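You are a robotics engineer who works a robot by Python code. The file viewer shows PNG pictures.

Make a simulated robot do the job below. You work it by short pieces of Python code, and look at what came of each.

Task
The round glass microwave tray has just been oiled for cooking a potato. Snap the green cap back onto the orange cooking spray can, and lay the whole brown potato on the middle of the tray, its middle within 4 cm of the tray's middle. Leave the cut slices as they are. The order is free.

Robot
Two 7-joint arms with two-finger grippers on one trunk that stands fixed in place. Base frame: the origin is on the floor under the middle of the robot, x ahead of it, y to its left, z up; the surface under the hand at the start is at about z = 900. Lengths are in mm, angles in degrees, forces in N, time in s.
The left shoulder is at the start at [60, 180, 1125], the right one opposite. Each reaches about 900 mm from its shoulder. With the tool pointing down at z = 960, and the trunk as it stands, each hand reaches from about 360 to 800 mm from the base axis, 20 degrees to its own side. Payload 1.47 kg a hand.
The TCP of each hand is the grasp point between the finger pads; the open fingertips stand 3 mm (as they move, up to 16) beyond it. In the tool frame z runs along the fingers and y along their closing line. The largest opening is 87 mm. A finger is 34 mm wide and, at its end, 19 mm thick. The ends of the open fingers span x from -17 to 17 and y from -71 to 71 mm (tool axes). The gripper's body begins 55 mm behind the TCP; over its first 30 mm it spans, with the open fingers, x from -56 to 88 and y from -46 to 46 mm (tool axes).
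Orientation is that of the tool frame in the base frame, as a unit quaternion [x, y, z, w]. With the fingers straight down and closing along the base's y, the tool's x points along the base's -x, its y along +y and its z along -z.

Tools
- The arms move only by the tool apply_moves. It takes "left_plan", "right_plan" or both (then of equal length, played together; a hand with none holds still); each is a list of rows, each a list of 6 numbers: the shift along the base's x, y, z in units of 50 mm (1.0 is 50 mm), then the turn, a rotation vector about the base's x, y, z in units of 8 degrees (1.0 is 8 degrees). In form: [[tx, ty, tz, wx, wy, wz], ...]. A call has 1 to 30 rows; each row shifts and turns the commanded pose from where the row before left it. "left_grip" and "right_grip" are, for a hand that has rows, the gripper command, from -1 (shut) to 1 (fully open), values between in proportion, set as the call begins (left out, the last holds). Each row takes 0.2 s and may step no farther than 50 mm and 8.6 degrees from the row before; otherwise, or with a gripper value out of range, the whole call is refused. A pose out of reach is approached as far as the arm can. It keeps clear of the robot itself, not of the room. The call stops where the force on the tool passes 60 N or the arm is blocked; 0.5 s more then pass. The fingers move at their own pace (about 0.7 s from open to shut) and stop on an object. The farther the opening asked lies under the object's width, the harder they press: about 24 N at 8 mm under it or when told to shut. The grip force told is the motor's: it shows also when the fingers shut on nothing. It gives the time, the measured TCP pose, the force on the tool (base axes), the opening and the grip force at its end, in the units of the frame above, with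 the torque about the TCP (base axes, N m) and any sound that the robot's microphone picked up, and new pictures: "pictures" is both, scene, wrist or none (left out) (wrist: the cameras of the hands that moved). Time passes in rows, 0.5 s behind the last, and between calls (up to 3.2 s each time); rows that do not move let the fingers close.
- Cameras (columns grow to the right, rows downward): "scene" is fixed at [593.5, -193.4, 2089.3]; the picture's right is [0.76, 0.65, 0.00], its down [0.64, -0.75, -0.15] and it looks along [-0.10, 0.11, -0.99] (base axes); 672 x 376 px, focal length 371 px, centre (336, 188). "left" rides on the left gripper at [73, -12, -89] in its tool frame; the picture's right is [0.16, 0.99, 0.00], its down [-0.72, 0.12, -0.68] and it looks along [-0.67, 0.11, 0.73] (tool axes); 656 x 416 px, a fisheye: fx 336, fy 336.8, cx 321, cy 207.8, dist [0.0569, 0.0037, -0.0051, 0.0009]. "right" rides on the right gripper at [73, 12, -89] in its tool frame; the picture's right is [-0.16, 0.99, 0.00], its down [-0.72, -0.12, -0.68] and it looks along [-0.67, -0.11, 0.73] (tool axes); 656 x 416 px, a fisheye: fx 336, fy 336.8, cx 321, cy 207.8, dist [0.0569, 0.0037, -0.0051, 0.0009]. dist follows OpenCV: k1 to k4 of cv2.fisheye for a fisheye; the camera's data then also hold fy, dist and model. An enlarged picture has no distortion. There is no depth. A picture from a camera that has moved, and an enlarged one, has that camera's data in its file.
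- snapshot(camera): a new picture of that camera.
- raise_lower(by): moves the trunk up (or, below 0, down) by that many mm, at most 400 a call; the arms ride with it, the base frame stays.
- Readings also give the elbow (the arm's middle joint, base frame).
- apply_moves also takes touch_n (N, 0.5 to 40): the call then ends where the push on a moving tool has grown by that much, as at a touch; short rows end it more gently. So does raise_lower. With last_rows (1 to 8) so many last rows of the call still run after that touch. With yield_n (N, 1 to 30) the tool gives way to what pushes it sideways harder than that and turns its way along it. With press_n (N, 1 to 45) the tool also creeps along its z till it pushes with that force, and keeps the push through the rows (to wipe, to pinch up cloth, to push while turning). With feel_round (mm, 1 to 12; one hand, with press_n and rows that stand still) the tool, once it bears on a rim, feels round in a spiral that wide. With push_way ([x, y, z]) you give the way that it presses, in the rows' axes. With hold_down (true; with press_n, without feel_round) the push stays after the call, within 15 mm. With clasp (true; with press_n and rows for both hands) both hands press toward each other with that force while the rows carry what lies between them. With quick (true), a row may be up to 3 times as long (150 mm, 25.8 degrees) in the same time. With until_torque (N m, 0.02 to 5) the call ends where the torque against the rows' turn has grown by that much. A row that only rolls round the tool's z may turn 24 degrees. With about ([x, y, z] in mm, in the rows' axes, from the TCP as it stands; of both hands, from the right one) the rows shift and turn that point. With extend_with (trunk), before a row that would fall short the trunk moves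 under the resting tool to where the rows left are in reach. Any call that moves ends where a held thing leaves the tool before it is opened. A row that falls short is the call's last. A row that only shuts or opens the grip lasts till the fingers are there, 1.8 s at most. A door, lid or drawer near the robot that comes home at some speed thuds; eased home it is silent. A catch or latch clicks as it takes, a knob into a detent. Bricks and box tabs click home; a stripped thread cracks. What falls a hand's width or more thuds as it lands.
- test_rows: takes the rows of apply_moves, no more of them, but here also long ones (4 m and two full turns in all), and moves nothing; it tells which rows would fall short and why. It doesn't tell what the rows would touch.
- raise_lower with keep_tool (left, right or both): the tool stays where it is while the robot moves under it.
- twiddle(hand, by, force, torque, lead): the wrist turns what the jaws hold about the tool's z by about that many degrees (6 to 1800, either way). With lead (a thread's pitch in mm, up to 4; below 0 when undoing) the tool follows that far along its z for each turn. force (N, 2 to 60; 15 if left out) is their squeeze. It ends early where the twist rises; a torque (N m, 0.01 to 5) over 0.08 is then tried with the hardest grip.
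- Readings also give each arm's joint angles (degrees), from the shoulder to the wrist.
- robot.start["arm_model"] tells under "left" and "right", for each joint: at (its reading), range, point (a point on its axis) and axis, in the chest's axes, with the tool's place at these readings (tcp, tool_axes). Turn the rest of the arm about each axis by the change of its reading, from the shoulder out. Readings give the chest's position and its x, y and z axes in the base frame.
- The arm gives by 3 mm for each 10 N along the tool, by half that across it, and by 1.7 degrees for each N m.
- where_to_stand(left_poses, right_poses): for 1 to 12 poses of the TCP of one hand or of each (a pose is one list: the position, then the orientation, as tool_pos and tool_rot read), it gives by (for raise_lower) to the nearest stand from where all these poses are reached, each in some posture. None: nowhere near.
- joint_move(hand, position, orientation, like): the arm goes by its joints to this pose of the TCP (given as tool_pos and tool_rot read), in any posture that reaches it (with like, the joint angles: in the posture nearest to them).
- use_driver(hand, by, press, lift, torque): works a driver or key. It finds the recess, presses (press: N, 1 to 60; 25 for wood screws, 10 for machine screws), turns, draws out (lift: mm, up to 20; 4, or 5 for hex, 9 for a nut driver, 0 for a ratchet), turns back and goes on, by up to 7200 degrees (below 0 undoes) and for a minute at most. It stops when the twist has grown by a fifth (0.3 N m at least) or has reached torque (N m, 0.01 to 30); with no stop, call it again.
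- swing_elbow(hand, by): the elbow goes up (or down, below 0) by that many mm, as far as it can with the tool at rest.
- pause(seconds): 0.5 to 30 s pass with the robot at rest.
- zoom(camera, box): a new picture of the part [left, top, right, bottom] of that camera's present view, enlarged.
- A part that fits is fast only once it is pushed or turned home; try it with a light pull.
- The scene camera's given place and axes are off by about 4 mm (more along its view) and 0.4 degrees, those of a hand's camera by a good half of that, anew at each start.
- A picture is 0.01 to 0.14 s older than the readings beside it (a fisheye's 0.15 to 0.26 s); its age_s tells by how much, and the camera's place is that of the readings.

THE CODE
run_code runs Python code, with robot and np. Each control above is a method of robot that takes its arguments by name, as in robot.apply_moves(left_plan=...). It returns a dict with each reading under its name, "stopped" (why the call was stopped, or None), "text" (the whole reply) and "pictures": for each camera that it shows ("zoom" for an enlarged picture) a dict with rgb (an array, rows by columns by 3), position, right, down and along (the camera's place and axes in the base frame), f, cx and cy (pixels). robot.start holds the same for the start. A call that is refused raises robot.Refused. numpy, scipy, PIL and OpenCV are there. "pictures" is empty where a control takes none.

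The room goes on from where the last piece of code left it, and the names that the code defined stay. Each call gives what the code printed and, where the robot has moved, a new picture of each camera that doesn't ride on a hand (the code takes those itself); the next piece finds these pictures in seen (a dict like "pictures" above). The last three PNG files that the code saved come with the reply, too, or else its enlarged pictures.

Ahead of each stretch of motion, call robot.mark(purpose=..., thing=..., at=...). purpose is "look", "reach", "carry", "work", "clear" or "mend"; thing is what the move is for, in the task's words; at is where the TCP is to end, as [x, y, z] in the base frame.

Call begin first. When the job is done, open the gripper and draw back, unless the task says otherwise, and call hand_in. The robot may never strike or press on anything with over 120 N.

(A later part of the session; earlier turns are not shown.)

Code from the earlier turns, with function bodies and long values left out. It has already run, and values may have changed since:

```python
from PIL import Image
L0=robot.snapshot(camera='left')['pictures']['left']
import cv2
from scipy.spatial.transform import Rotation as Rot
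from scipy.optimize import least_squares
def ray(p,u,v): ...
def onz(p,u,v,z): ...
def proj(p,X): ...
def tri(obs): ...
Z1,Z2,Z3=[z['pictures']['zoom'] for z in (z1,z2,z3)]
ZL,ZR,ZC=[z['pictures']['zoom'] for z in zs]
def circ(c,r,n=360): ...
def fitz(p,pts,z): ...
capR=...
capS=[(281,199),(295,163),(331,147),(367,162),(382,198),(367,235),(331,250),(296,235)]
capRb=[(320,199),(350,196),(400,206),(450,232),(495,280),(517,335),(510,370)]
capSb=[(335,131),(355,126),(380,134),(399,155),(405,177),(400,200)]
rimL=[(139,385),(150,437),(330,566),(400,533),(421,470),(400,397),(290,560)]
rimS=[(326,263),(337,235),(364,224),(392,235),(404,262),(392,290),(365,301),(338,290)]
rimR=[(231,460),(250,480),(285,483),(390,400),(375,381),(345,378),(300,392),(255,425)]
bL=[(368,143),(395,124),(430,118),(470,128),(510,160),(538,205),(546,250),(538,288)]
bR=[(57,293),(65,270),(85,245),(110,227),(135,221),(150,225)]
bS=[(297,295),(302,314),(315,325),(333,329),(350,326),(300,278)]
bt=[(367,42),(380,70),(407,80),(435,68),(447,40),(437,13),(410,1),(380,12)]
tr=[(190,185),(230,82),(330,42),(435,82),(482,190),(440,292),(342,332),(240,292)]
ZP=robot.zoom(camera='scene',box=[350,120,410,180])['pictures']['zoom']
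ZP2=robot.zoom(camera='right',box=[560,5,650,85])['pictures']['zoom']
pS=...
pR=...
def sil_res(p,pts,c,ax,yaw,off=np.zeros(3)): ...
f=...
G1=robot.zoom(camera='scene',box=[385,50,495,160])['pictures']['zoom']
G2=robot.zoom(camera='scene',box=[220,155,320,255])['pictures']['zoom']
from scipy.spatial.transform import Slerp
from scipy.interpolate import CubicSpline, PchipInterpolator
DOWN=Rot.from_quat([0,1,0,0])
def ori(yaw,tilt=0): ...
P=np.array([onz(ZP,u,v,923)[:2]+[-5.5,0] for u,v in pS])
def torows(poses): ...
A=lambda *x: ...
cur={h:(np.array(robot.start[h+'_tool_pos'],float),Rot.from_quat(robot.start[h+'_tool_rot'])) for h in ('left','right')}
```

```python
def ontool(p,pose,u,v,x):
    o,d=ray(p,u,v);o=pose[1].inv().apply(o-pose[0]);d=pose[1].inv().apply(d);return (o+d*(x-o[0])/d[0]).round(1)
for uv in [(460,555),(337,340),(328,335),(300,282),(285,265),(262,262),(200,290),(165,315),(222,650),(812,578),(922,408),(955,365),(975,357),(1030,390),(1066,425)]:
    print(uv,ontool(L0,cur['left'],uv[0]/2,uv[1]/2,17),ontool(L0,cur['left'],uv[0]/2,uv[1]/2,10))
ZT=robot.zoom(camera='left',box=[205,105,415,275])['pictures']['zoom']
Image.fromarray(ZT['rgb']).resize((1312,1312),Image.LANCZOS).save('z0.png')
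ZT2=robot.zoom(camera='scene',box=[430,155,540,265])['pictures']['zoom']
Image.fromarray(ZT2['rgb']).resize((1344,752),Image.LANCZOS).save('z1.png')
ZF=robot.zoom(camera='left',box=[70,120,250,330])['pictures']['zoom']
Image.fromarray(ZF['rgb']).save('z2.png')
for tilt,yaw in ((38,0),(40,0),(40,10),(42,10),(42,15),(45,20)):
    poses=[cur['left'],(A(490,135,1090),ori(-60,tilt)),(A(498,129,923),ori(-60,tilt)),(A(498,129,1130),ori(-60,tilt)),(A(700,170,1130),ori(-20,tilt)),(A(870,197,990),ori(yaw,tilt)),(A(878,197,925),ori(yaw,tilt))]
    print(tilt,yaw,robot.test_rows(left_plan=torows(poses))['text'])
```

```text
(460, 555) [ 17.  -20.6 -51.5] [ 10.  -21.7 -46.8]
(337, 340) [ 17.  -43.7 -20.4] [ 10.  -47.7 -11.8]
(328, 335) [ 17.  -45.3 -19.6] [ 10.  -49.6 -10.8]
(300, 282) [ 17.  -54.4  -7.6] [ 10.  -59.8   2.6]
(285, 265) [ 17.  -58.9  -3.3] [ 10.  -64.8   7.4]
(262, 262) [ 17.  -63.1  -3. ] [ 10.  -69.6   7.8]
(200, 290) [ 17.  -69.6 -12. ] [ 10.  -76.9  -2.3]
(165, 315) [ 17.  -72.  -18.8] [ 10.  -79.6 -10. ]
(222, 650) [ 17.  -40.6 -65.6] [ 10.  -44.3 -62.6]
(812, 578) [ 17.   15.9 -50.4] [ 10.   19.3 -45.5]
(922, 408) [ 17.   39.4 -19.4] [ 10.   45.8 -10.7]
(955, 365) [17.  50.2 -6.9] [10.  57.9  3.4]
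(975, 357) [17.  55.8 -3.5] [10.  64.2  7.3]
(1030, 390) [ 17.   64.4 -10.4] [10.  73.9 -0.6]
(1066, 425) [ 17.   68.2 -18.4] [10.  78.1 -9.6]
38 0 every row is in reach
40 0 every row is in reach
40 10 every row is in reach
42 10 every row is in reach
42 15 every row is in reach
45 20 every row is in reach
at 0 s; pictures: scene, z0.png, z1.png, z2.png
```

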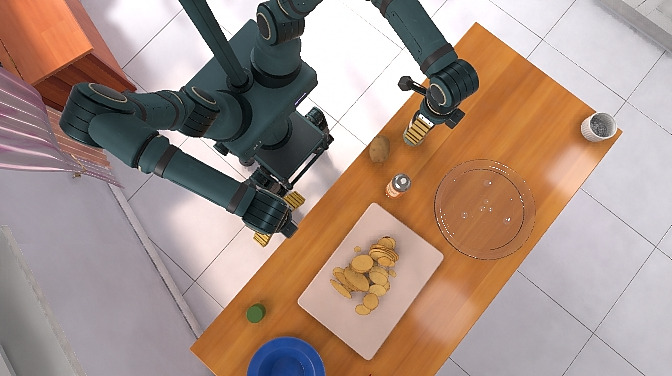

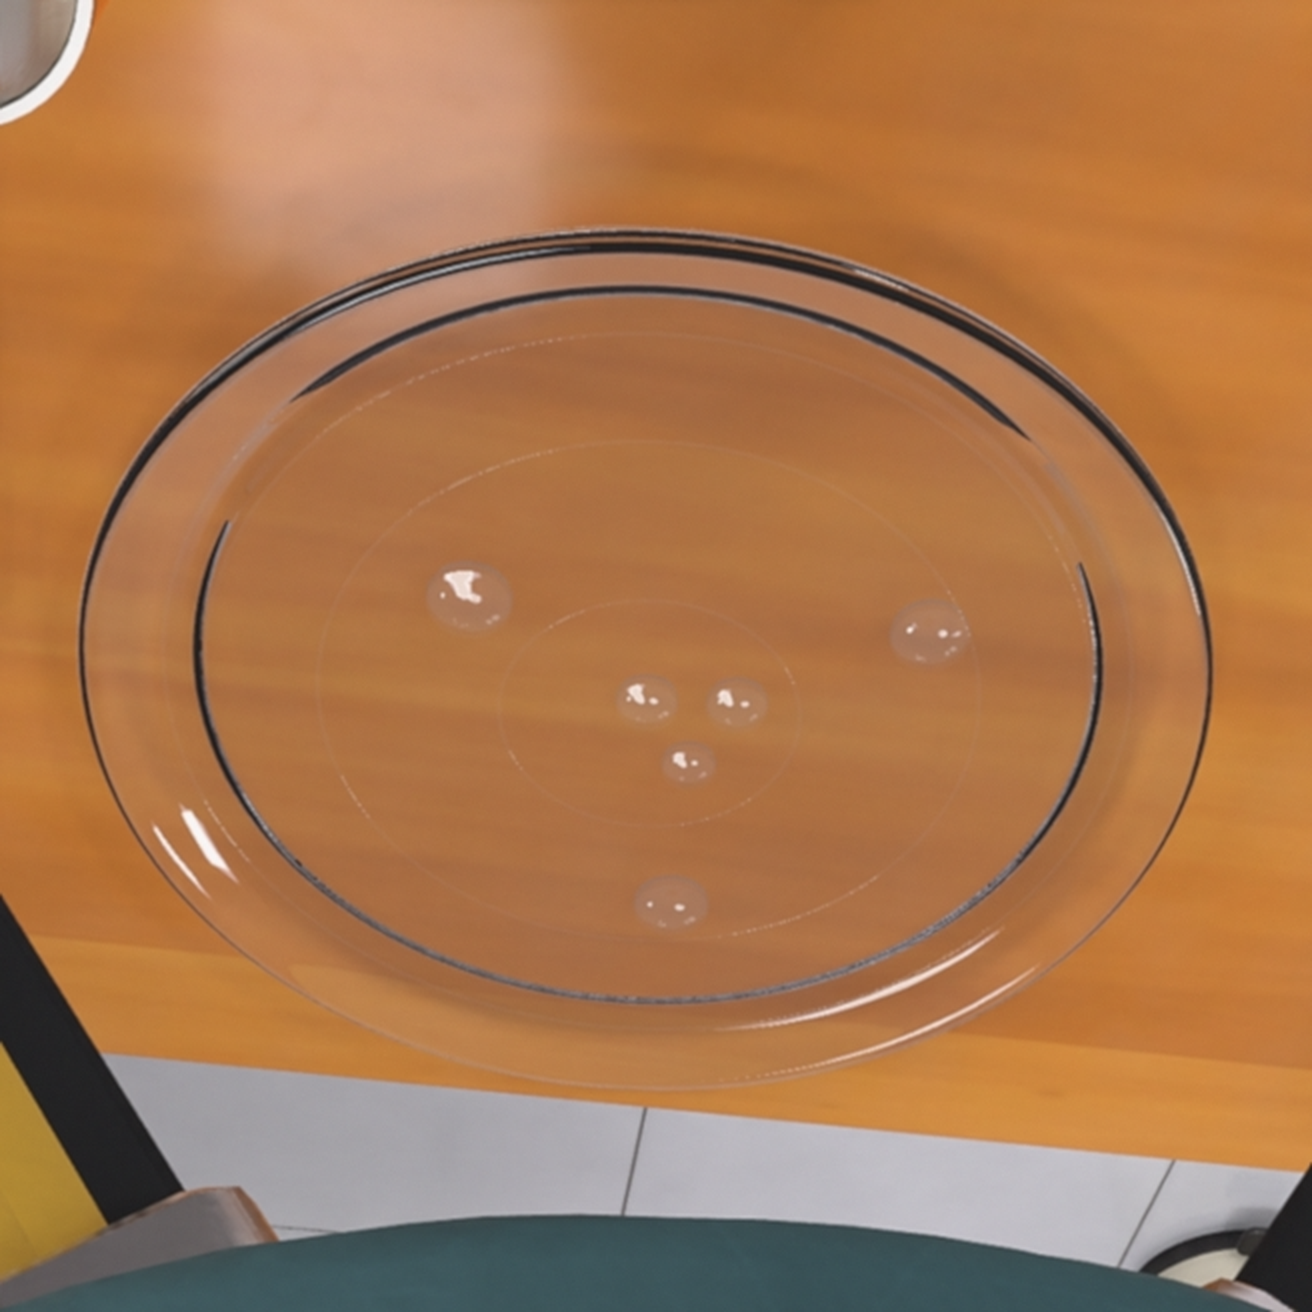

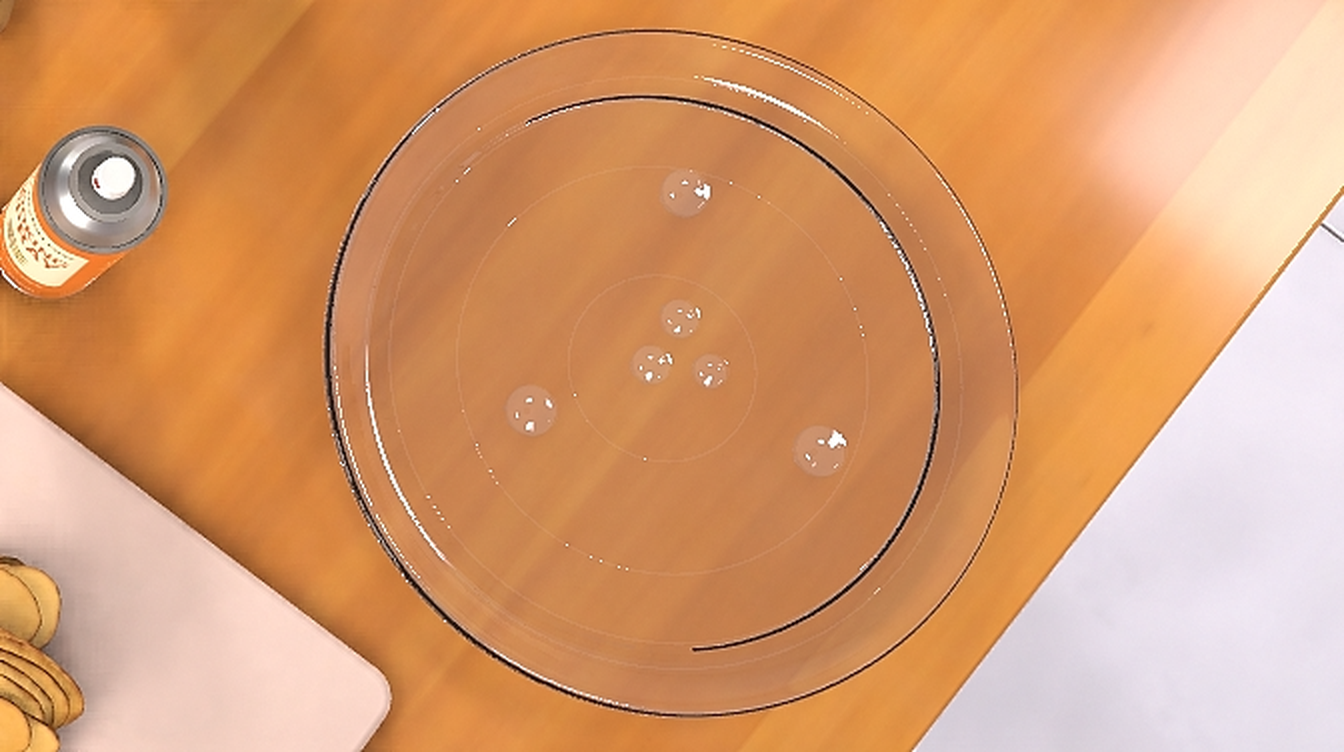

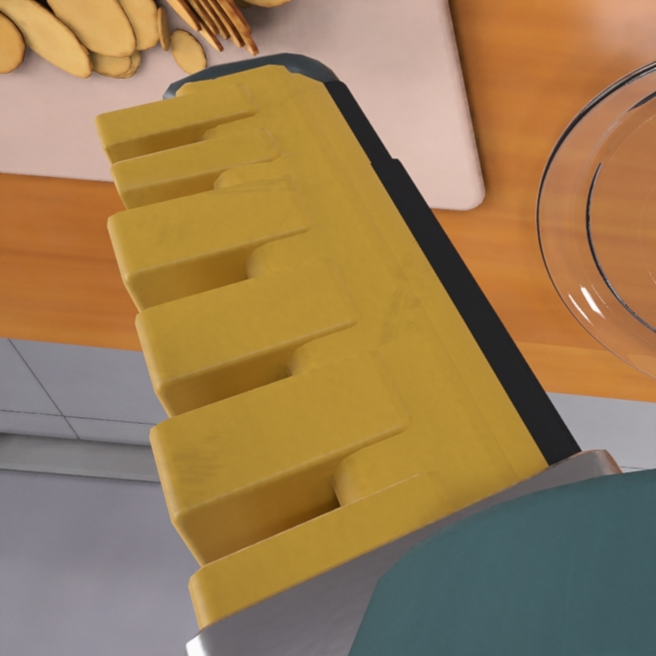

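```python
tL=np.array([(79,630),(130,470),(300,310),(620,228),(900,278),(1130,440),(1212,670),(1150,865),(1000,1000),(660,1088),(320,1000),(150,850)])/2
tS=np.array([(324,340),(410,133),(650,28),(900,128),(1018,390),(940,610),(690,716),(440,618)])/2
for z in (910,915,920,925): print(z,fitz(ZT,tL,z),fitz(ZT2,tS,z))
for a,b in [((469,597),(531,410)),((930,632),(687,192)),((671,902),(820,451))]:
    print(tri([(ZT,a[0]/2,a[1]/2),(ZT2,b[0]/2,b[1]/2)]))
def pose(r,h): return (np.array(r[h+'_tool_pos'],float),Rot.from_quat(r[h+'_tool_rot']))
def path(poses,step=36,astep=6.5,ease=0.6):
    """smooth path through the poses, eased at both ends"""
    Ps=np.array([p[0] for p in poses]);Rs=Rot.concatenate([p[1] for p in poses])
    d=[max(np.linalg.norm(b[0]-a[0])/step,np.degrees((b[1]*a[1].inv()).magnitude())/astep,1e-3) for a,b in zip(poses[:-1],poses[1:])]
    s=np.r_[0,np.cumsum(d)];fp=PchipInterpolator(s,Ps);fr=Slerp(s,Rs)
    n=int(np.ceil(s[-1]))+2
    while True:
        w=np.ones(n);w[0]=w[-1]=1-ease
        if n>4: w[1]=w[-2]=1-ease/3
        t=np.clip(np.r_[0,np.cumsum(w)]/w.sum()*s[-1],0,s[-1])
        out=[(fp(x),fr(x)) for x in t];rows=np.array(torows(out))
        if np.linalg.norm(rows[:,:3],axis=1).max()<0.98 and np.linalg.norm(rows[:,3:],axis=1).max()<1.05: return rows.tolist()
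        n+=1
def go(h,poses,grip=None,step=36,astep=6.5,**kw):
    rows=path([cur[h]]+poses,step,astep)
    a={h+'_plan':rows}
    if grip is not None:a[h+'_grip']=grip
    r=robot.apply_moves(**a,**kw)
    cur[h]=poses[-1] if not r['stopped'] else pose(r,h)
    print(len(rows),'rows',r['text']);return r
def fk(r,h):
    m=robot.start['arm_model'][h];q=np.array(r[h+'_joint angles'])-m['at']
    Rm=Rot.identity();t=np.zeros(3);pts=[]
    for p,a,dq in zip(m['point'],m['axis'],q):
        p=np.array(p);pts.append(Rm.apply(p)+t)
        Rj=Rot.from_rotvec(np.array(a)*np.radians(dq));t=t+Rm.apply(p-Rj.apply(p));Rm=Rm*Rj
    pts.append(Rm.apply(m['tcp'])+t)
    return (np.array(pts)@np.array(r['chest axes'])+r['chest position']).round(0)
Rp=ori(-60,40); el=A(0.5,-0.866,0)
pg=A(499,128.6,924)+5*el
pre=pg-el*45+A(0,0,85)
way=[(A(495,160,1140),ori(-45,28)),(pre,Rp)]
print(robot.test_rows(left_plan=path([cur['left']]+way))['text'])
robot.mark(purpose='reach',thing='whole brown potato',at=pg.tolist())
r=go('left',way,grip=1,pictures='wrist')
print(fk(r,'left'))
L1=robot.snapshot(camera='left')['pictures']['left']
Image.fromarray(L1['rgb']).resize((1312,832),Image.LANCZOS).save('L1.png')
```

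```text
910 (array([879.8, 196.5, 162.4]), 0.89) (array([882.2, 198.7, 161.4]), 1.2)
915 (array([875.3, 196.1, 160.5]), 0.88) (array([881. , 197.1, 160.7]), 1.19)
920 (array([870.8, 195.6, 158.6]), 0.87) (array([879.8, 195.4, 160. ]), 1.19)
925 (array([866.3, 195.2, 156.7]), 0.86) (array([878.5, 193.7, 159.3]), 1.18)
(array([846.64840211, 141.74565009, 898.17481322]), [1.9, 1.9])
(array([840.76317479, 273.81927991, 894.23104054]), [1.6, 1.6])
(array([961.98573306, 215.33116758, 897.03814752]), [1.5, 1.5])
every row is in reach
14 rows time: 3.3
left_tool_pos: [477.4, 163.4, 1009.0]
left_tool_rot: [0.47, 0.814, -0.169, 0.296]
left_force: [-1.9, -2.0, 0.9]
left_torque: [0.08, -0.05, 0.06]
left_gripper_width: 86.4
left_finger_force: 0.1
left_joint angles: [30.4, 21.0, 21.0, 129.3, 37.3, 18.8, -109.4]
left_elbow: [206.9, 357.6, 1411.2]
right_tool_pos: [449.6, -236.3, 1209.9]
right_tool_rot: [0.0, 1.0, 0.0, 0.001]
right_force: [-0.9, 0.3, -0.1]
right_torque: [0.04, -0.03, -0.02]
right_gripper_width: 86.8
right_finger_force: 0.1
right_joint angles: [1.0, 4.6, 7.6, 105.6, -21.5, 73.4, 13.4]
right_elbow: [122.0, -300.0, 1464.1]
left joints allow a turn about the tool's z of: [160.0, -310.0]
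trunk travel left (down, up): [-125.0, 105.0]
chest position: [27.3, -1.1, 1125.1]
chest axes: [[1.0, 0.0, 0.0015], [0.0, 1.0, 0.0009], [-0.0015, -0.0009, 1.0]]
[[  58.  122.  970.]
 [  57.  179. 1125.]
 [  91.  232. 1214.]
 [ 204.  357. 1409.]
 [ 292.  339. 1339.]
 [ 413.  270. 1157.]
 [ 435.  231. 1104.]
 [ 475.  163. 1010.]]
at 3 s; pictures: scene, L1.png
```

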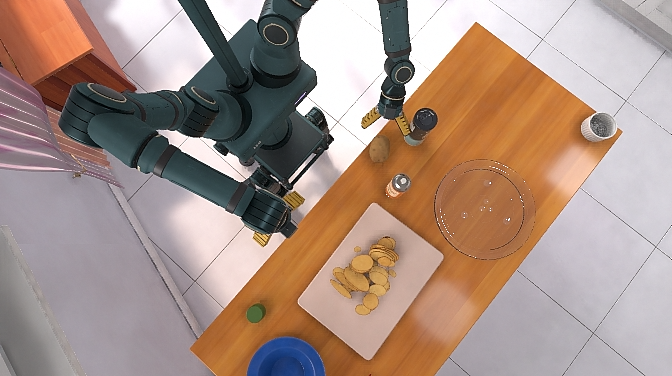

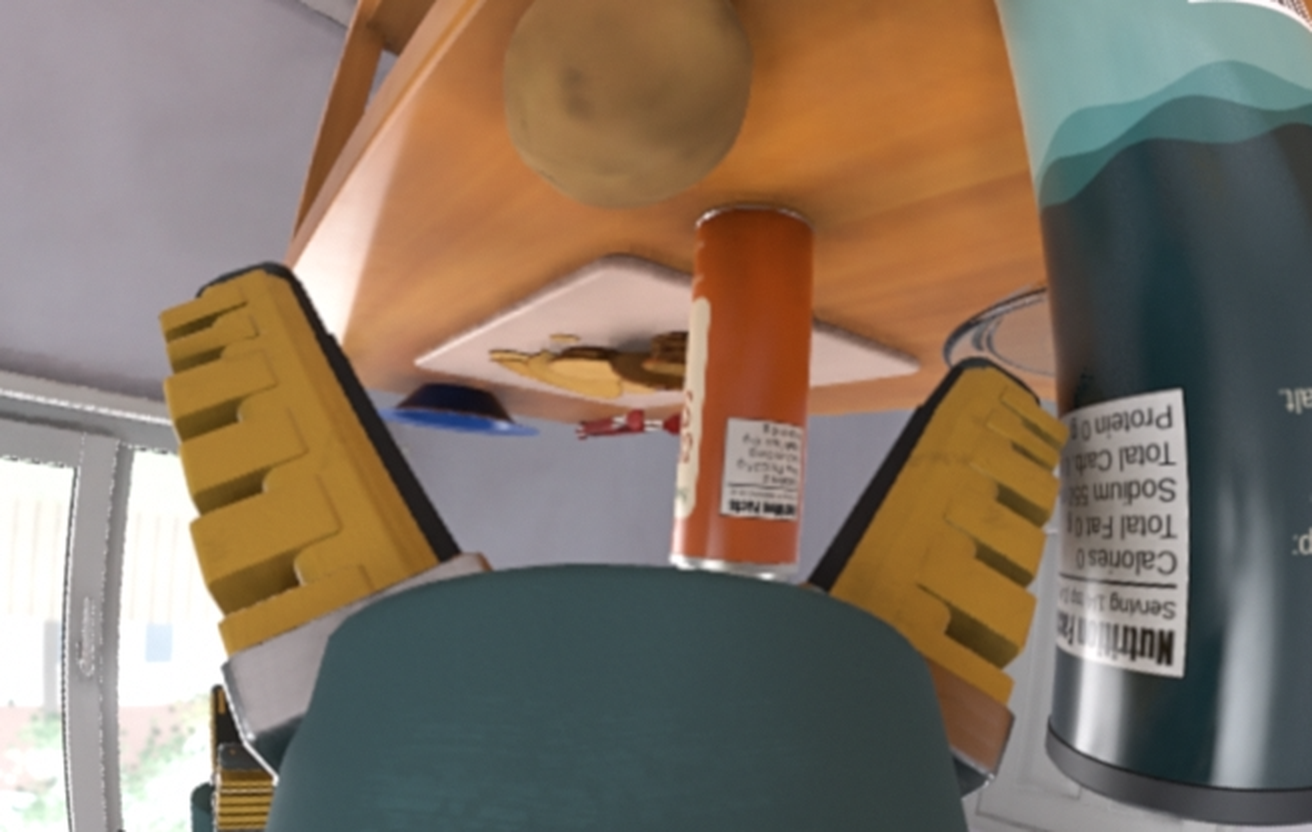

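```python
ZQ=robot.zoom(camera='scene',box=[380,95,440,155])['pictures']['zoom']
Image.fromarray(ZQ['rgb']).resize((1344,752),Image.LANCZOS).save('z0.png')
ZPb=robot.zoom(camera='scene',box=[350,120,410,180])['pictures']['zoom']
Image.fromarray(np.hstack([ZP['rgb'][:200,440:],ZPb['rgb'][:200,440:]])).resize((232*2*3,600),Image.LANCZOS).save('z1.png')
pL=np.array([(535,5),(510,50),(503,90),(514,140),(550,182),(590,202),(625,207),(670,198),(710,173),(738,130),(752,80),(748,35),(735,5)])/2
f=least_squares(lambda q:np.r_[sil_res(ZP,pS,q[:3],q[3:6],q[6],np.array([-5.5,0,0])),sil_res(ZP2,pR,q[:3],q[3:6],q[6]),sil_res(L1,pL,q[:3],q[3:6],q[6])],[497,130,925,45,32,25,2.1])
print(np.round(f.x,1),np.degrees(f.x[6]),np.abs(f.fun).max())
yt=A(0.866,0.5,0)
for uv in [(503,90),(752,80)]:
    o,d=ray(L1,uv[0]/2,uv[1]/2);t=((A(499,128.6,924)-o)@el)/(d@el);X=o+t*d;print(X.round(1),(X-pg)@yt)
for uv in [(1000,10),(1040,200),(1055,380),(1047,720)]:
    o,d=ray(L1,uv[0]/2,uv[1]/2);d2=d[:2]/np.linalg.norm(d[:2]);print(o,d2,np.cross(d2,A(555,241)-o[:2]))
```

```text
[495.3 124.4 928.3  48.5  33.7  21.6   2.1] 118.18135740020365 7.62814511145185
[461.2 106.7 929.8] -43.70065532130666
[518.4 139.8 914.7] 22.400340643830663
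[ 408.5  254.9 1031.1] [ 0.9334821 -0.358624 ] 39.56301417212815
[ 408.5  254.9 1031.1] [ 0.94210347 -0.33532232] 36.02948139778675
[ 408.5  254.9 1031.1] [ 0.94519658 -0.3265018 ] 34.694281391965326
[ 408.5  254.9 1031.1] [ 0.9524578  -0.30467055] 31.39507283030911
at 3 s; pictures: z0.png, z1.png
```

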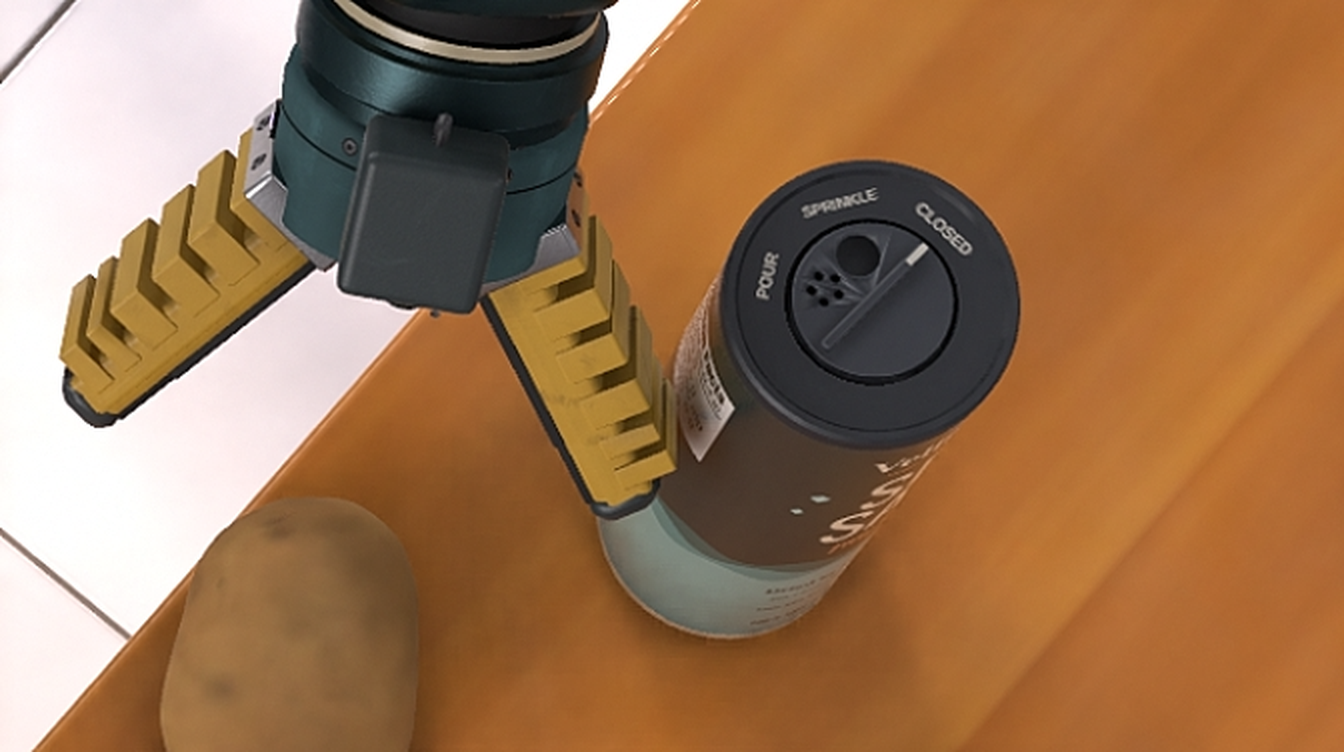

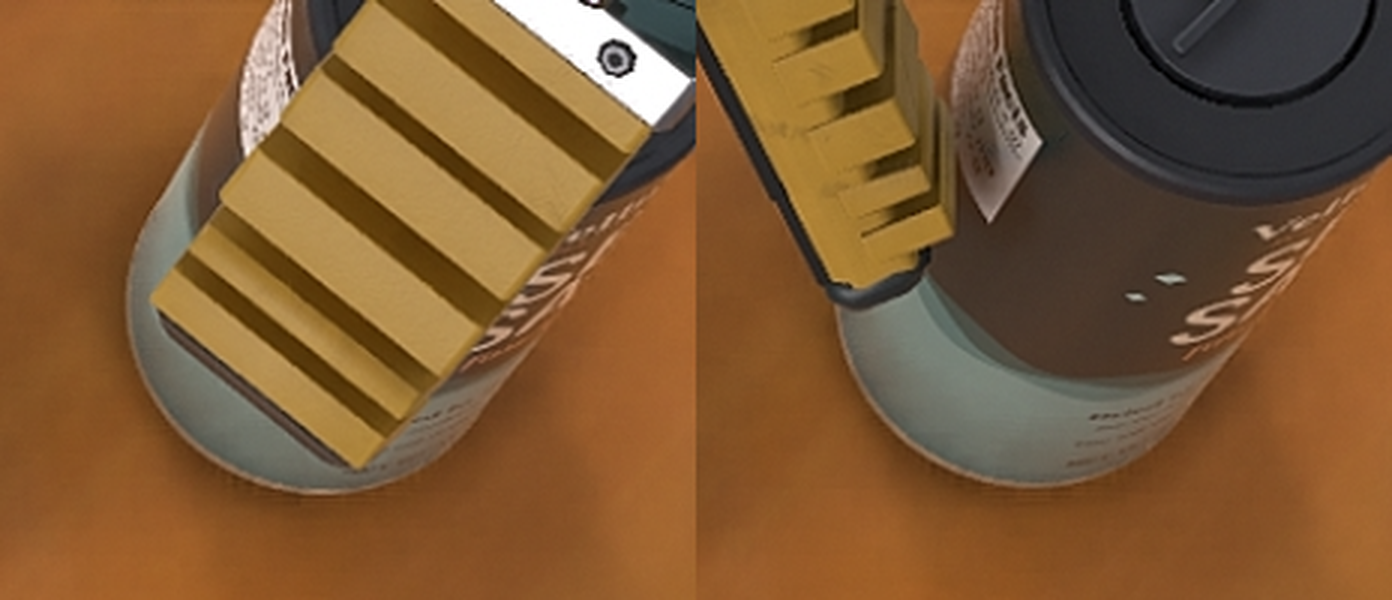

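```python
print({k:v for k,v in L1.items() if k!='rgb'})
for uv in [(697,228),(671,555),(813,230),(799,560)]:
    o,d=ray(L1,uv[0]/2,uv[1]/2);d2=d[:2]/np.linalg.norm(d[:2]);e=A(620,57.5)-o[:2];print(np.cross(d2,e).round(1),(o[2]+d[2]/np.linalg.norm(d[:2])*(e@d2)).round(1))
ct=np.array([(720,300),(765,202),(872,160),(978,202),(1020,300),(975,400),(870,437),(763,400)])/2
for z in (1050,1060,1070,1080,1090,1100): print(z,fitz(ZQ,ct,z),fitz(L0,bt,z))
cb=np.array([(598,525),(615,580),(660,623),(720,640),(785,623),(825,590)])/2
cb0=np.array([(965,210),(983,272),(1028,314),(1088,330),(1150,315),(1190,283),(975,160)])/2
print(fitz(ZQ,cb,900),fitz(ZP,cb0,900))
im=cv2.resize(L1['rgb'],(1312,832),interpolation=cv2.INTER_CUBIC)
for c,rr in [((620,57.5,900),27),((620,57.5,1051),27),((555,239,900),33),((555,239,1075),33)]:
    for u,v in proj(L1,circ(c,rr)): cv2.circle(im,(int(u*2),int(v*2)),1,(0,255,0),-1)
for u,v in proj(L1,np.c_[P,np.full(len(P),923)]): cv2.circle(im,(int(u*2),int(v*2)),3,(255,0,0),-1)
for u,v in proj(L1,np.array([onz(ZP,u,v,932)+[-5.5,0,0] for u,v in pS])): cv2.circle(im,(int(u*2),int(v*2)),3,(0,0,255),-1)
Image.fromarray(im).save('L1.png')
```

```text
{'position': array([ 408.5,  254.9, 1031.1]), 'right': array([ 0.796,  0.597, -0.1  ]), 'down': array([ 0.157 , -0.0442,  0.9866]), 'along': array([ 0.5846, -0.801 , -0.129 ]), 'f': 336.0, 'cx': 321.0, 'cy': 207.8, 'fy': 336.8, 'dist': array([ 0.0569,  0.0037, -0.0051,  0.0009]), 'model': 'fisheye', 'age_s': 0.238}
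38.1 905.4
36.4 1051.7
-15.1 901.9
-18.0 1048.8
1050 (array([558.4, 249.3,  34.3]), 1.1) (array([556. , 243.6,  35.7]), 0.48)
1060 (array([558.8, 245. ,  34. ]), 1.09) (array([553.8, 240.6,  34.5]), 0.46)
1070 (array([559.1, 240.7,  33.6]), 1.08) (array([551.7, 237.7,  33.3]), 0.45)
1080 (array([559.4, 236.5,  33.3]), 1.07) (array([549.5, 234.8,  32. ]), 0.43)
1090 (array([559.8, 232.2,  33. ]), 1.06) (array([547.4, 231.8,  30.8]), 0.41)
1100 (array([560.1, 228. ,  32.6]), 1.05) (array([545.2, 228.9,  29.6]), 0.4)
(array([561.3, 240.1,  32.7]), 0.37) (array([560.2, 237.6,  32.6]), 0.27)
at 3 s; pictures: L1.png
```

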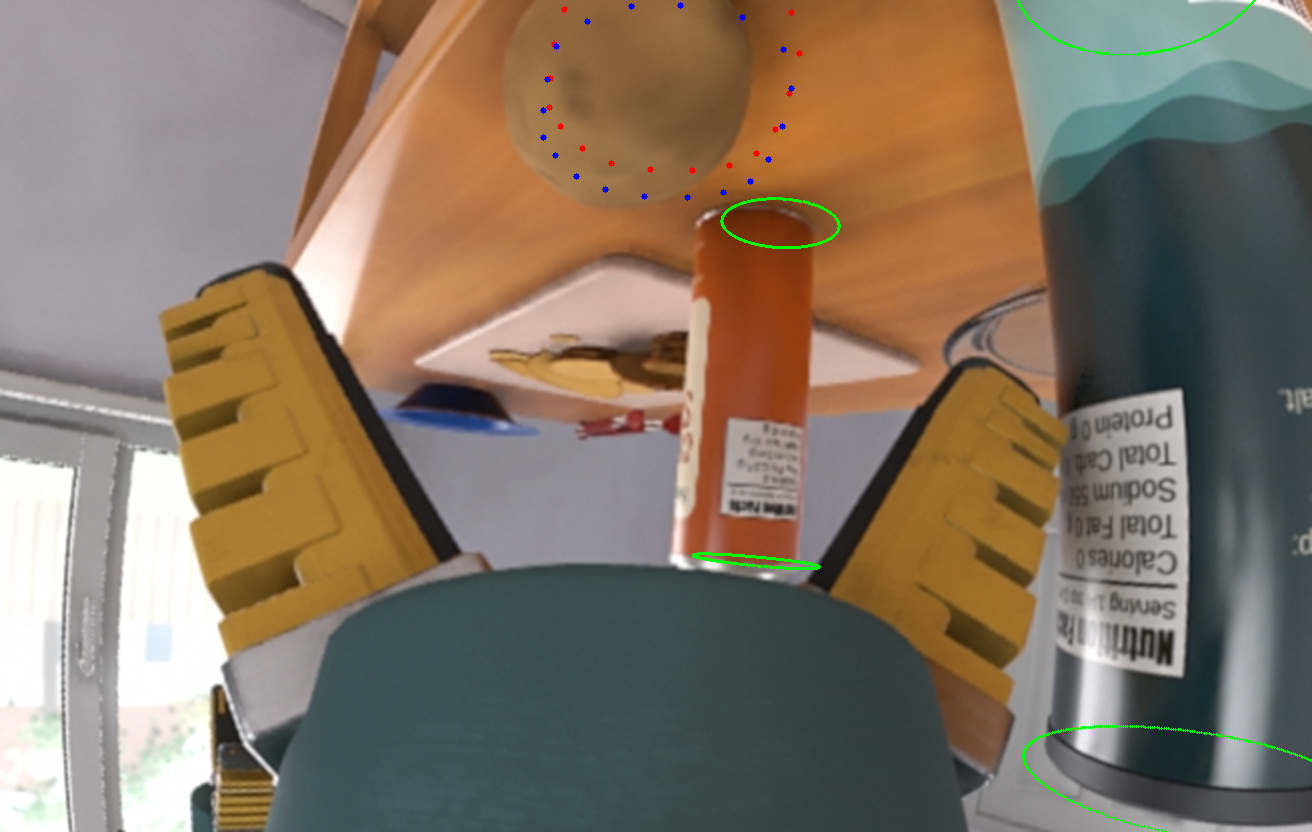

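```python
r=robot.pause(seconds=0.5);print(r['text'])
L2=robot.snapshot(camera='left')['pictures']['left']
print({k:v for k,v in L2.items() if k!='rgb'})
im=cv2.resize(L2['rgb'],(1312,832),interpolation=cv2.INTER_CUBIC)
for c,rr in [((620,57.5,900),27),((620,57.5,1051),27),((555,239,900),33),((555,239,1075),33)]:
    for u,v in proj(L2,circ(c,rr)): cv2.circle(im,(int(u*2),int(v*2)),1,(0,255,0),-1)
for u,v in proj(L2,np.c_[P,np.full(len(P),923)]): cv2.circle(im,(int(u*2),int(v*2)),3,(255,0,0),-1)
Image.fromarray(im).save('L1.png')
ZQ2=robot.zoom(camera='scene',box=[360,95,420,175])['pictures']['zoom']
Image.fromarray(ZQ2['rgb']).resize((1344,752),Image.LANCZOS).save('z0.png')
```

```text
time: 3.8
left_tool_pos: [478.0, 164.5, 1008.4]
left_tool_rot: [0.469, 0.815, -0.171, 0.296]
left_force: [-1.3, 0.0, 0.1]
left_mean force: [-0.18, -0.6, 0.7]
left_torque: [0.05, 0.01, 0.02]
left_gripper_width: 87.1
left_finger_force: 0.1
left_joint angles: [30.2, 21.1, 20.8, 129.1, 37.1, 19.1, -109.1]
left_elbow: [207.3, 357.9, 1406.2]
right_tool_pos: [453.3, -236.5, 1210.4]
right_tool_rot: [0.0, 1.0, 0.0, 0.0]
right_force: [0.7, -0.9, 0.2]
right_mean force: [-0.43, -0.01, 0.18]
right_torque: [0.0, 0.02, 0.0]
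right_gripper_width: 86.8
right_finger_force: 0.1
right_joint angles: [1.0, 4.6, 7.6, 105.6, -21.5, 73.4, 13.4]
right_elbow: [122.0, -300.0, 1464.1]
trunk travel left (down, up): [-125.0, 105.0]
chest position: [30.6, 0.3, 1124.9]
chest axes: [[1.0, 0.0, -0.0001], [0.0, 1.0, -0.0001], [0.0001, 0.0001, 1.0]]
{'position': array([ 410.8,  256.1, 1030.3]), 'right': array([ 0.7936,  0.5994, -0.1048]), 'down': array([ 0.1617, -0.0416,  0.986 ]), 'along': array([ 0.5866, -0.7994, -0.1299]), 'f': 336.0, 'cx': 321.0, 'cy': 207.8, 'fy': 336.8, 'dist': array([ 0.0569,  0.0037, -0.0051,  0.0009]), 'model': 'fisheye', 'age_s': 0.216}
at 4 s; pictures: scene, L1.png, z0.png
```

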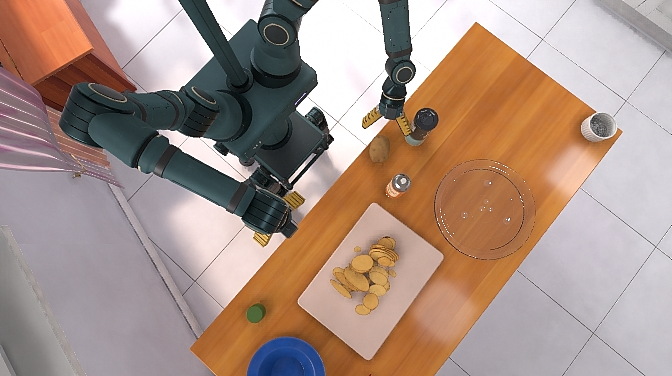

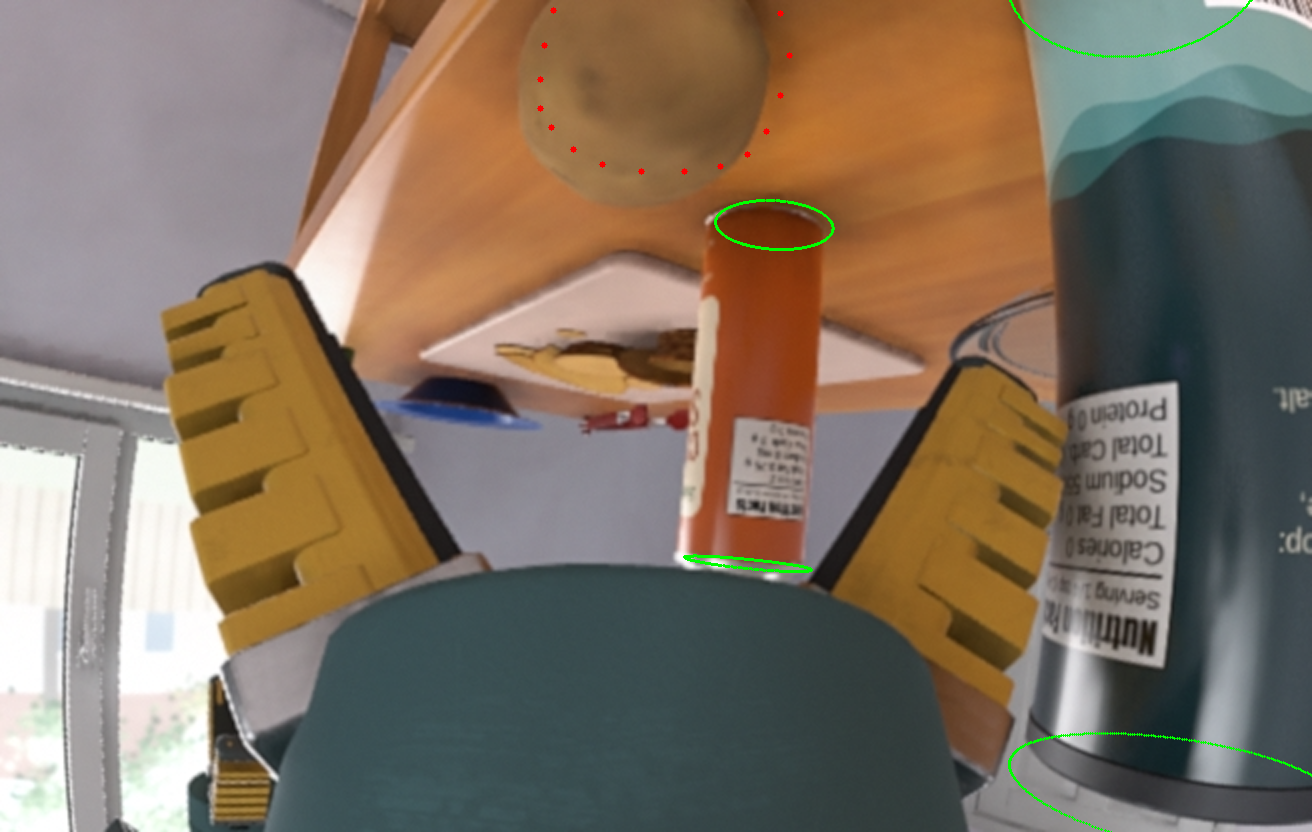

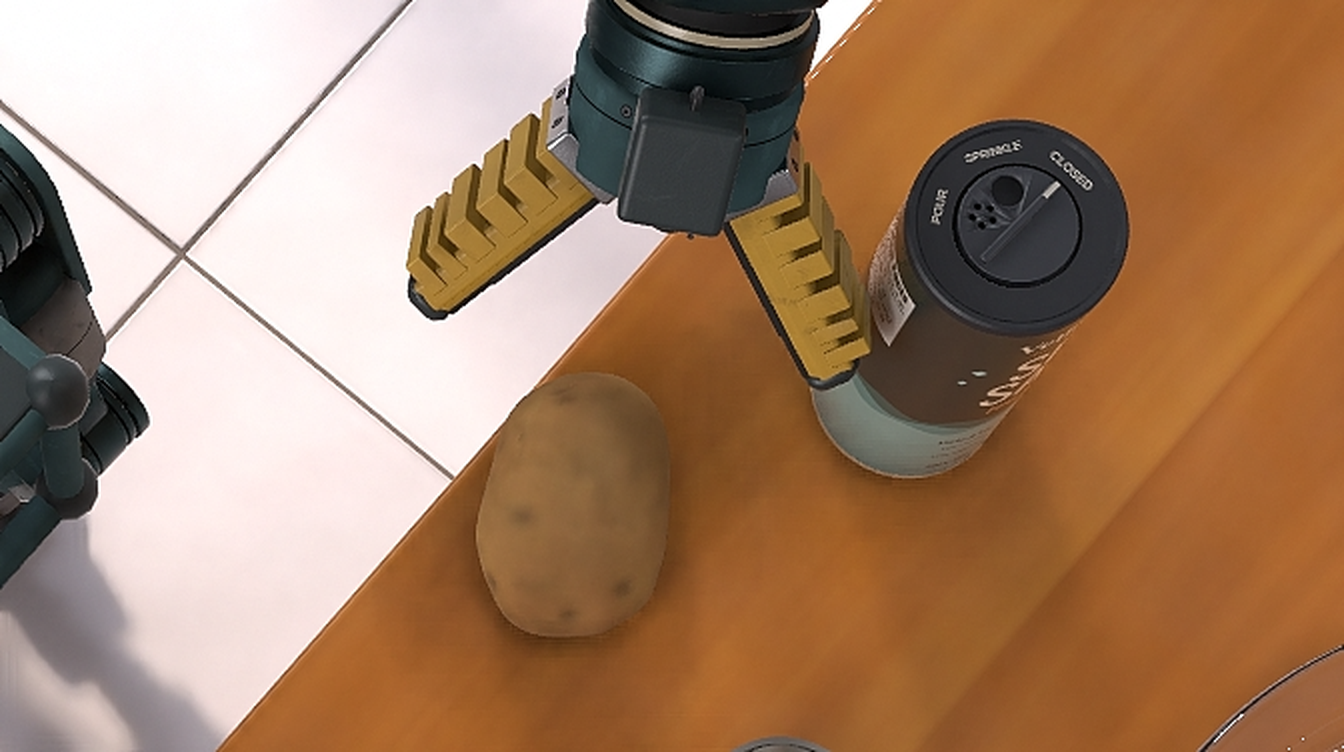

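```python
pL=np.array([(548,3),(525,40),(518,85),(528,135),(562,177),(600,198),(640,204),(685,196),(725,171),(753,130),(768,75),(763,32),(748,3)])/2
offL=2.2*yt
f=least_squares(lambda q:np.r_[sil_res(ZP,pS,q[:3],q[3:6],q[6],np.array([-5.5,0,0])),sil_res(ZP2,pR,q[:3],q[3:6],q[6]),sil_res(L2,pL,q[:3],q[3:6],q[6],offL),q[2]-q[5]-900],[497,130,925,45,32,25,2.1])
print(np.round(f.x,1),np.degrees(f.x[6]),np.abs(f.fun).max())
for uv in [(518,85),(768,75)]:
    o,d=ray(L2,uv[0]/2,uv[1]/2);t=((A(499,128.6,924)-o)@el)/(d@el);X=o+t*d+offL;print(X.round(1),(X-pg)@yt)
# scene camera offset from the hand: midpoint of the fingertips
tp=pose(r,'left')
for z in (0,3):
  print(proj(ZQ2,tp[0]+tp[1].apply([[0,-60,z],[0,60,z],[-17,-71,-17],[-17,71,-17]]))*2)
a=onz(ZQ2,407/2,265/2,1032);b=onz(ZQ2,872/2,351/2,1032);print(a,b,(a+b)/2,tp[0]+tp[1].apply([-17,0,-17]))
```

```text
[497.3 127.7 924.2  49.3  32.5  24.8   2.1] 118.71461098472493 4.270464789236634
[468.5 111.  927.1] -35.25591342369073
[526.4 144.4 910.7] 31.642000954286225
[[433.05696192 270.10766745]
 [801.64553133 335.8823558 ]
 [403.36416332 246.08166765]
 [849.10326086 325.56118351]]
[[431.48366918 278.04682046]
 [799.41178966 343.72636199]
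 [403.36416332 246.08166765]
 [849.10326086 325.56118351]]
[ 422.45718985  123.19172504 1032.        ] [ 551.12582934  196.70995067 1032.        ] [ 486.79150959  159.95083786 1032.        ] [ 479.08358882  162.68527276 1032.34854067]
at 4 s; pictures: none, as the robot has not moved
```

```python
pg=A(497.5,127.5,924)+6*el
robot.mark(purpose='reach',thing='whole brown potato',at=pg.tolist())
r=go('left',[(pre+el*22-yt*3+A(0,0,-28),Rp),(pg,Rp)],step=25)
r=robot.apply_moves(left_plan=[[0]*6],left_grip=-1);print(r['text'])
L3=robot.snapshot(camera='left')['pictures']['left']
Image.fromarray(L3['rgb']).resize((1312,832),Image.LANCZOS).save('L1.png')
ZQ3=robot.zoom(camera='scene',box=[360,95,420,175])['pictures']['zoom']
Image.fromarray(ZQ3['rgb']).resize((1344,752),Image.LANCZOS).save('z0.png')
```

```text
6 rows time: 5.5
left_tool_pos: [500.7, 123.3, 924.7]
left_tool_rot: [0.47, 0.814, -0.172, 0.296]
left_force: [0.5, 0.5, -0.2]
left_torque: [0.03, -0.02, -0.04]
left_gripper_width: 87.1
left_finger_force: 0.2
left_joint angles: [33.2, 39.1, 27.3, 125.9, 37.7, 3.9, -114.4]
left_elbow: [285.1, 387.8, 1326.5]
right_tool_pos: [453.2, -236.6, 1210.5]
right_tool_rot: [0.0, 1.0, 0.0, 0.0]
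right_force: [-1.0, 0.9, 0.2]
right_torque: [0.0, 0.02, -0.01]
right_gripper_width: 86.8
right_finger_force: 0.0
right_joint angles: [1.0, 4.6, 7.6, 105.6, -21.5, 73.4, 13.4]
right_elbow: [122.0, -300.0, 1464.1]
left joints allow a turn about the tool's z of: [170.0, -330.0]
trunk travel left (down, up): [-125.0, 105.0]
chest position: [30.5, 0.2, 1124.9]
chest axes: [[1.0, 0.0, 0.0], [0.0, 1.0, 0.0], [0.0, 0.0, 1.0]]
time: 6.6
left_tool_pos: [500.5, 123.5, 924.8]
left_tool_rot: [0.469, 0.815, -0.171, 0.295]
left_force: [0.4, -0.3, -0.7]
left_mean force: [-0.26, 0.2, 0.01]
left_torque: [0.05, 0.0, 0.03]
left_gripper_width: 62.6
left_finger_force: 22.3
left_joint angles: [33.2, 39.0, 27.3, 125.9, 37.7, 3.9, -114.4]
left_elbow: [285.1, 387.8, 1326.5]
right_tool_pos: [453.2, -236.6, 1210.4]
right_tool_rot: [0.0, 1.0, 0.0, 0.0]
right_force: [0.5, 0.1, 0.4]
right_mean force: [-0.38, -0.06, -0.07]
right_torque: [-0.01, 0.01, 0.01]
right_gripper_width: 86.8
right_finger_force: 0.1
right_joint angles: [1.0, 4.6, 7.6, 105.6, -21.5, 73.4, 13.4]
right_elbow: [122.0, -300.0, 1464.1]
left joints allow a turn about the tool's z of: [170.0, -330.0]
trunk travel left (down, up): [-125.0, 105.0]
chest position: [30.5, 0.2, 1124.9]
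chest axes: [[1.0, 0.0, 0.0], [0.0, 1.0, 0.0], [0.0, 0.0, 1.0]]
at 7 s; pictures: scene, L1.png, z0.png
```

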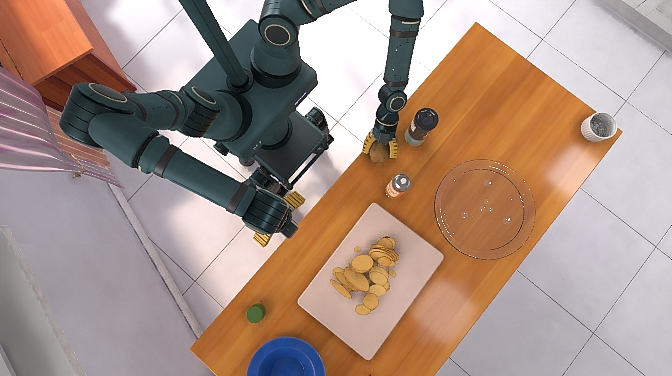

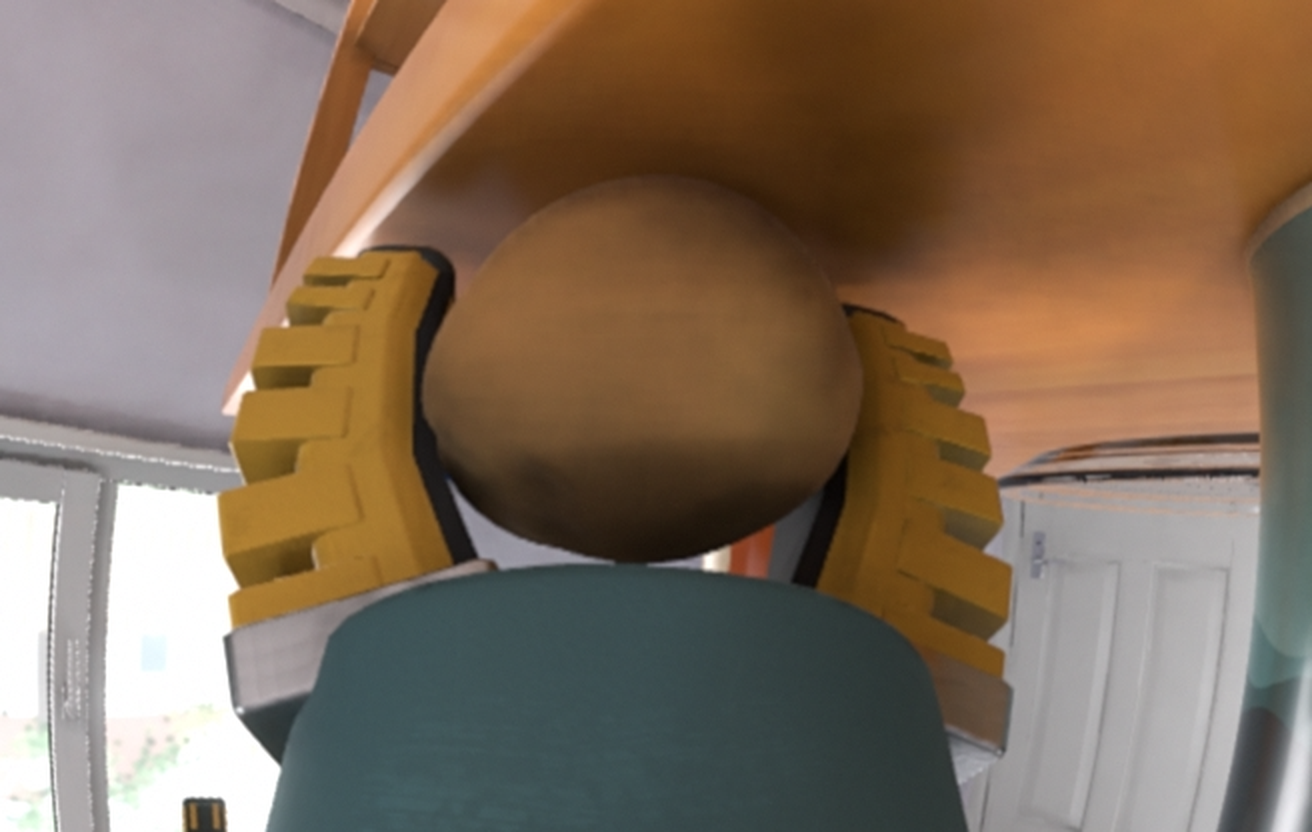

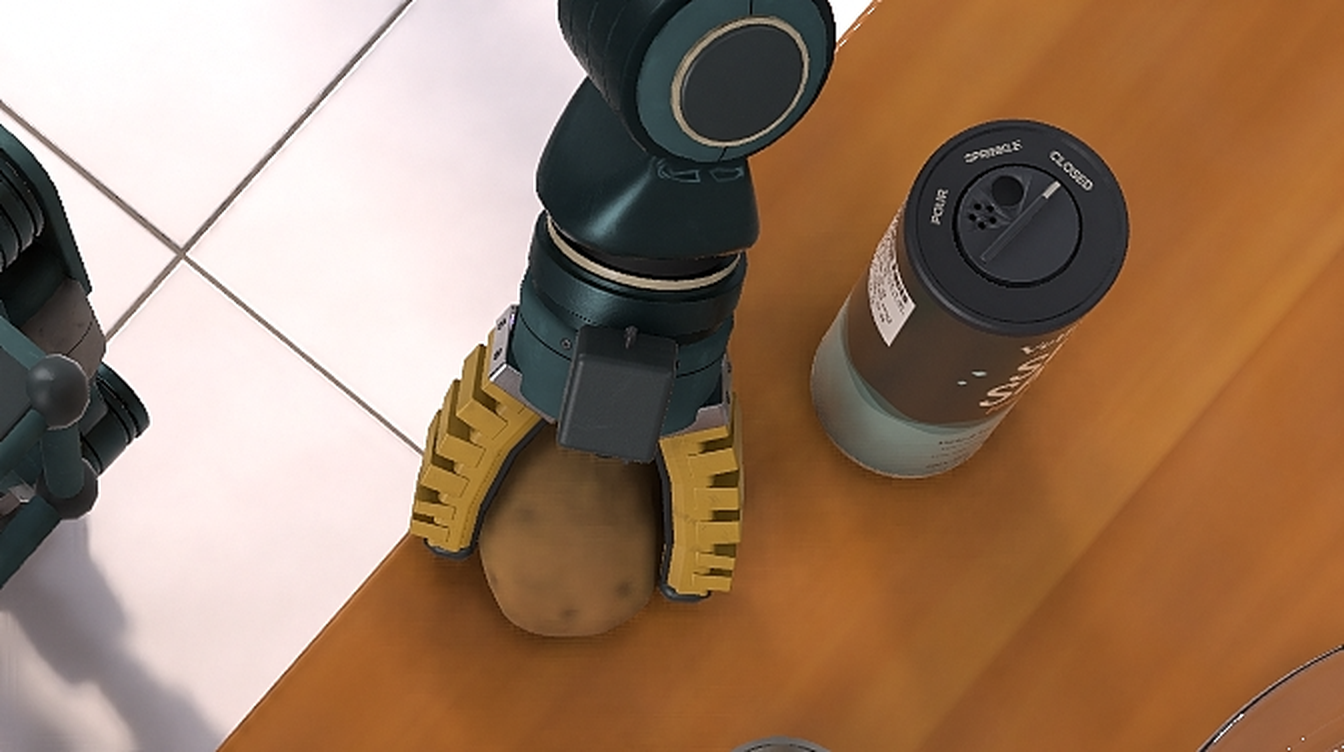

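```python
Rt=ori(10,40)
way=[(pg+A(0,0,150),Rp),(A(530,128,1130),ori(-56,40)),(A(680,158,1140),ori(-22,40)),(A(800,184,1085),ori(2,40)),(A(872,196,985),Rt)]
t=robot.test_rows(left_plan=path([cur['left']]+way+[(A(878,197,925),Rt)]))['text'];print(t)
if 'every row' in t:
    robot.mark(purpose='carry',thing='whole brown potato',at=[878,197,932])
    r=go('left',way)
    print(fk(r,'left'))
    L4=robot.snapshot(camera='left')['pictures']['left']
    Image.fromarray(L4['rgb']).resize((1312,832),Image.LANCZOS).save('L1.png')
    Zx=robot.zoom(camera='scene',box=[380,80,550,265])['pictures']['zoom']
    Image.fromarray(Zx['rgb']).resize((1344,752),Image.LANCZOS).save('z0.png')
```

```text
every row is in reach
21 rows time: 11.3
left_tool_pos: [870.6, 195.8, 985.5]
left_tool_rot: [-0.082, 0.937, 0.028, 0.34]
left_force: [0.4, 0.1, -1.6]
left_torque: [-0.02, -0.02, -0.04]
left_gripper_width: 62.6
left_finger_force: 21.8
left_joint angles: [-11.2, 75.6, -37.9, 36.2, 11.8, 33.0, 8.4]
left_elbow: [417.6, 154.2, 1199.3]
right_tool_pos: [453.3, -236.6, 1210.4]
right_tool_rot: [0.0, 1.0, 0.0, 0.0]
right_force: [-1.0, -1.2, 0.1]
right_torque: [-0.03, 0.01, 0.0]
right_gripper_width: 86.8
right_finger_force: 0.1
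right_joint angles: [1.0, 4.6, 7.6, 105.6, -21.5, 73.4, 13.4]
right_elbow: [122.0, -300.0, 1464.1]
left joints allow a turn about the tool's z of: [200.0, -180.0]
trunk travel left (down, up): [-125.0, 105.0]
chest position: [30.6, 0.2, 1125.2]
chest axes: [[1.0, 0.0, -0.0001], [0.0, 1.0, 0.0], [0.0001, 0.0, 1.0]]
[[  61.  123.  970.]
 [  61.  180. 1125.]
 [ 164.  170. 1158.]
 [ 418.  157. 1199.]
 [ 532.  156. 1202.]
 [ 749.  175. 1134.]
 [ 793.  182. 1080.]
 [ 871.  196.  986.]]
at 11 s; pictures: scene, L1.png, z0.png
```

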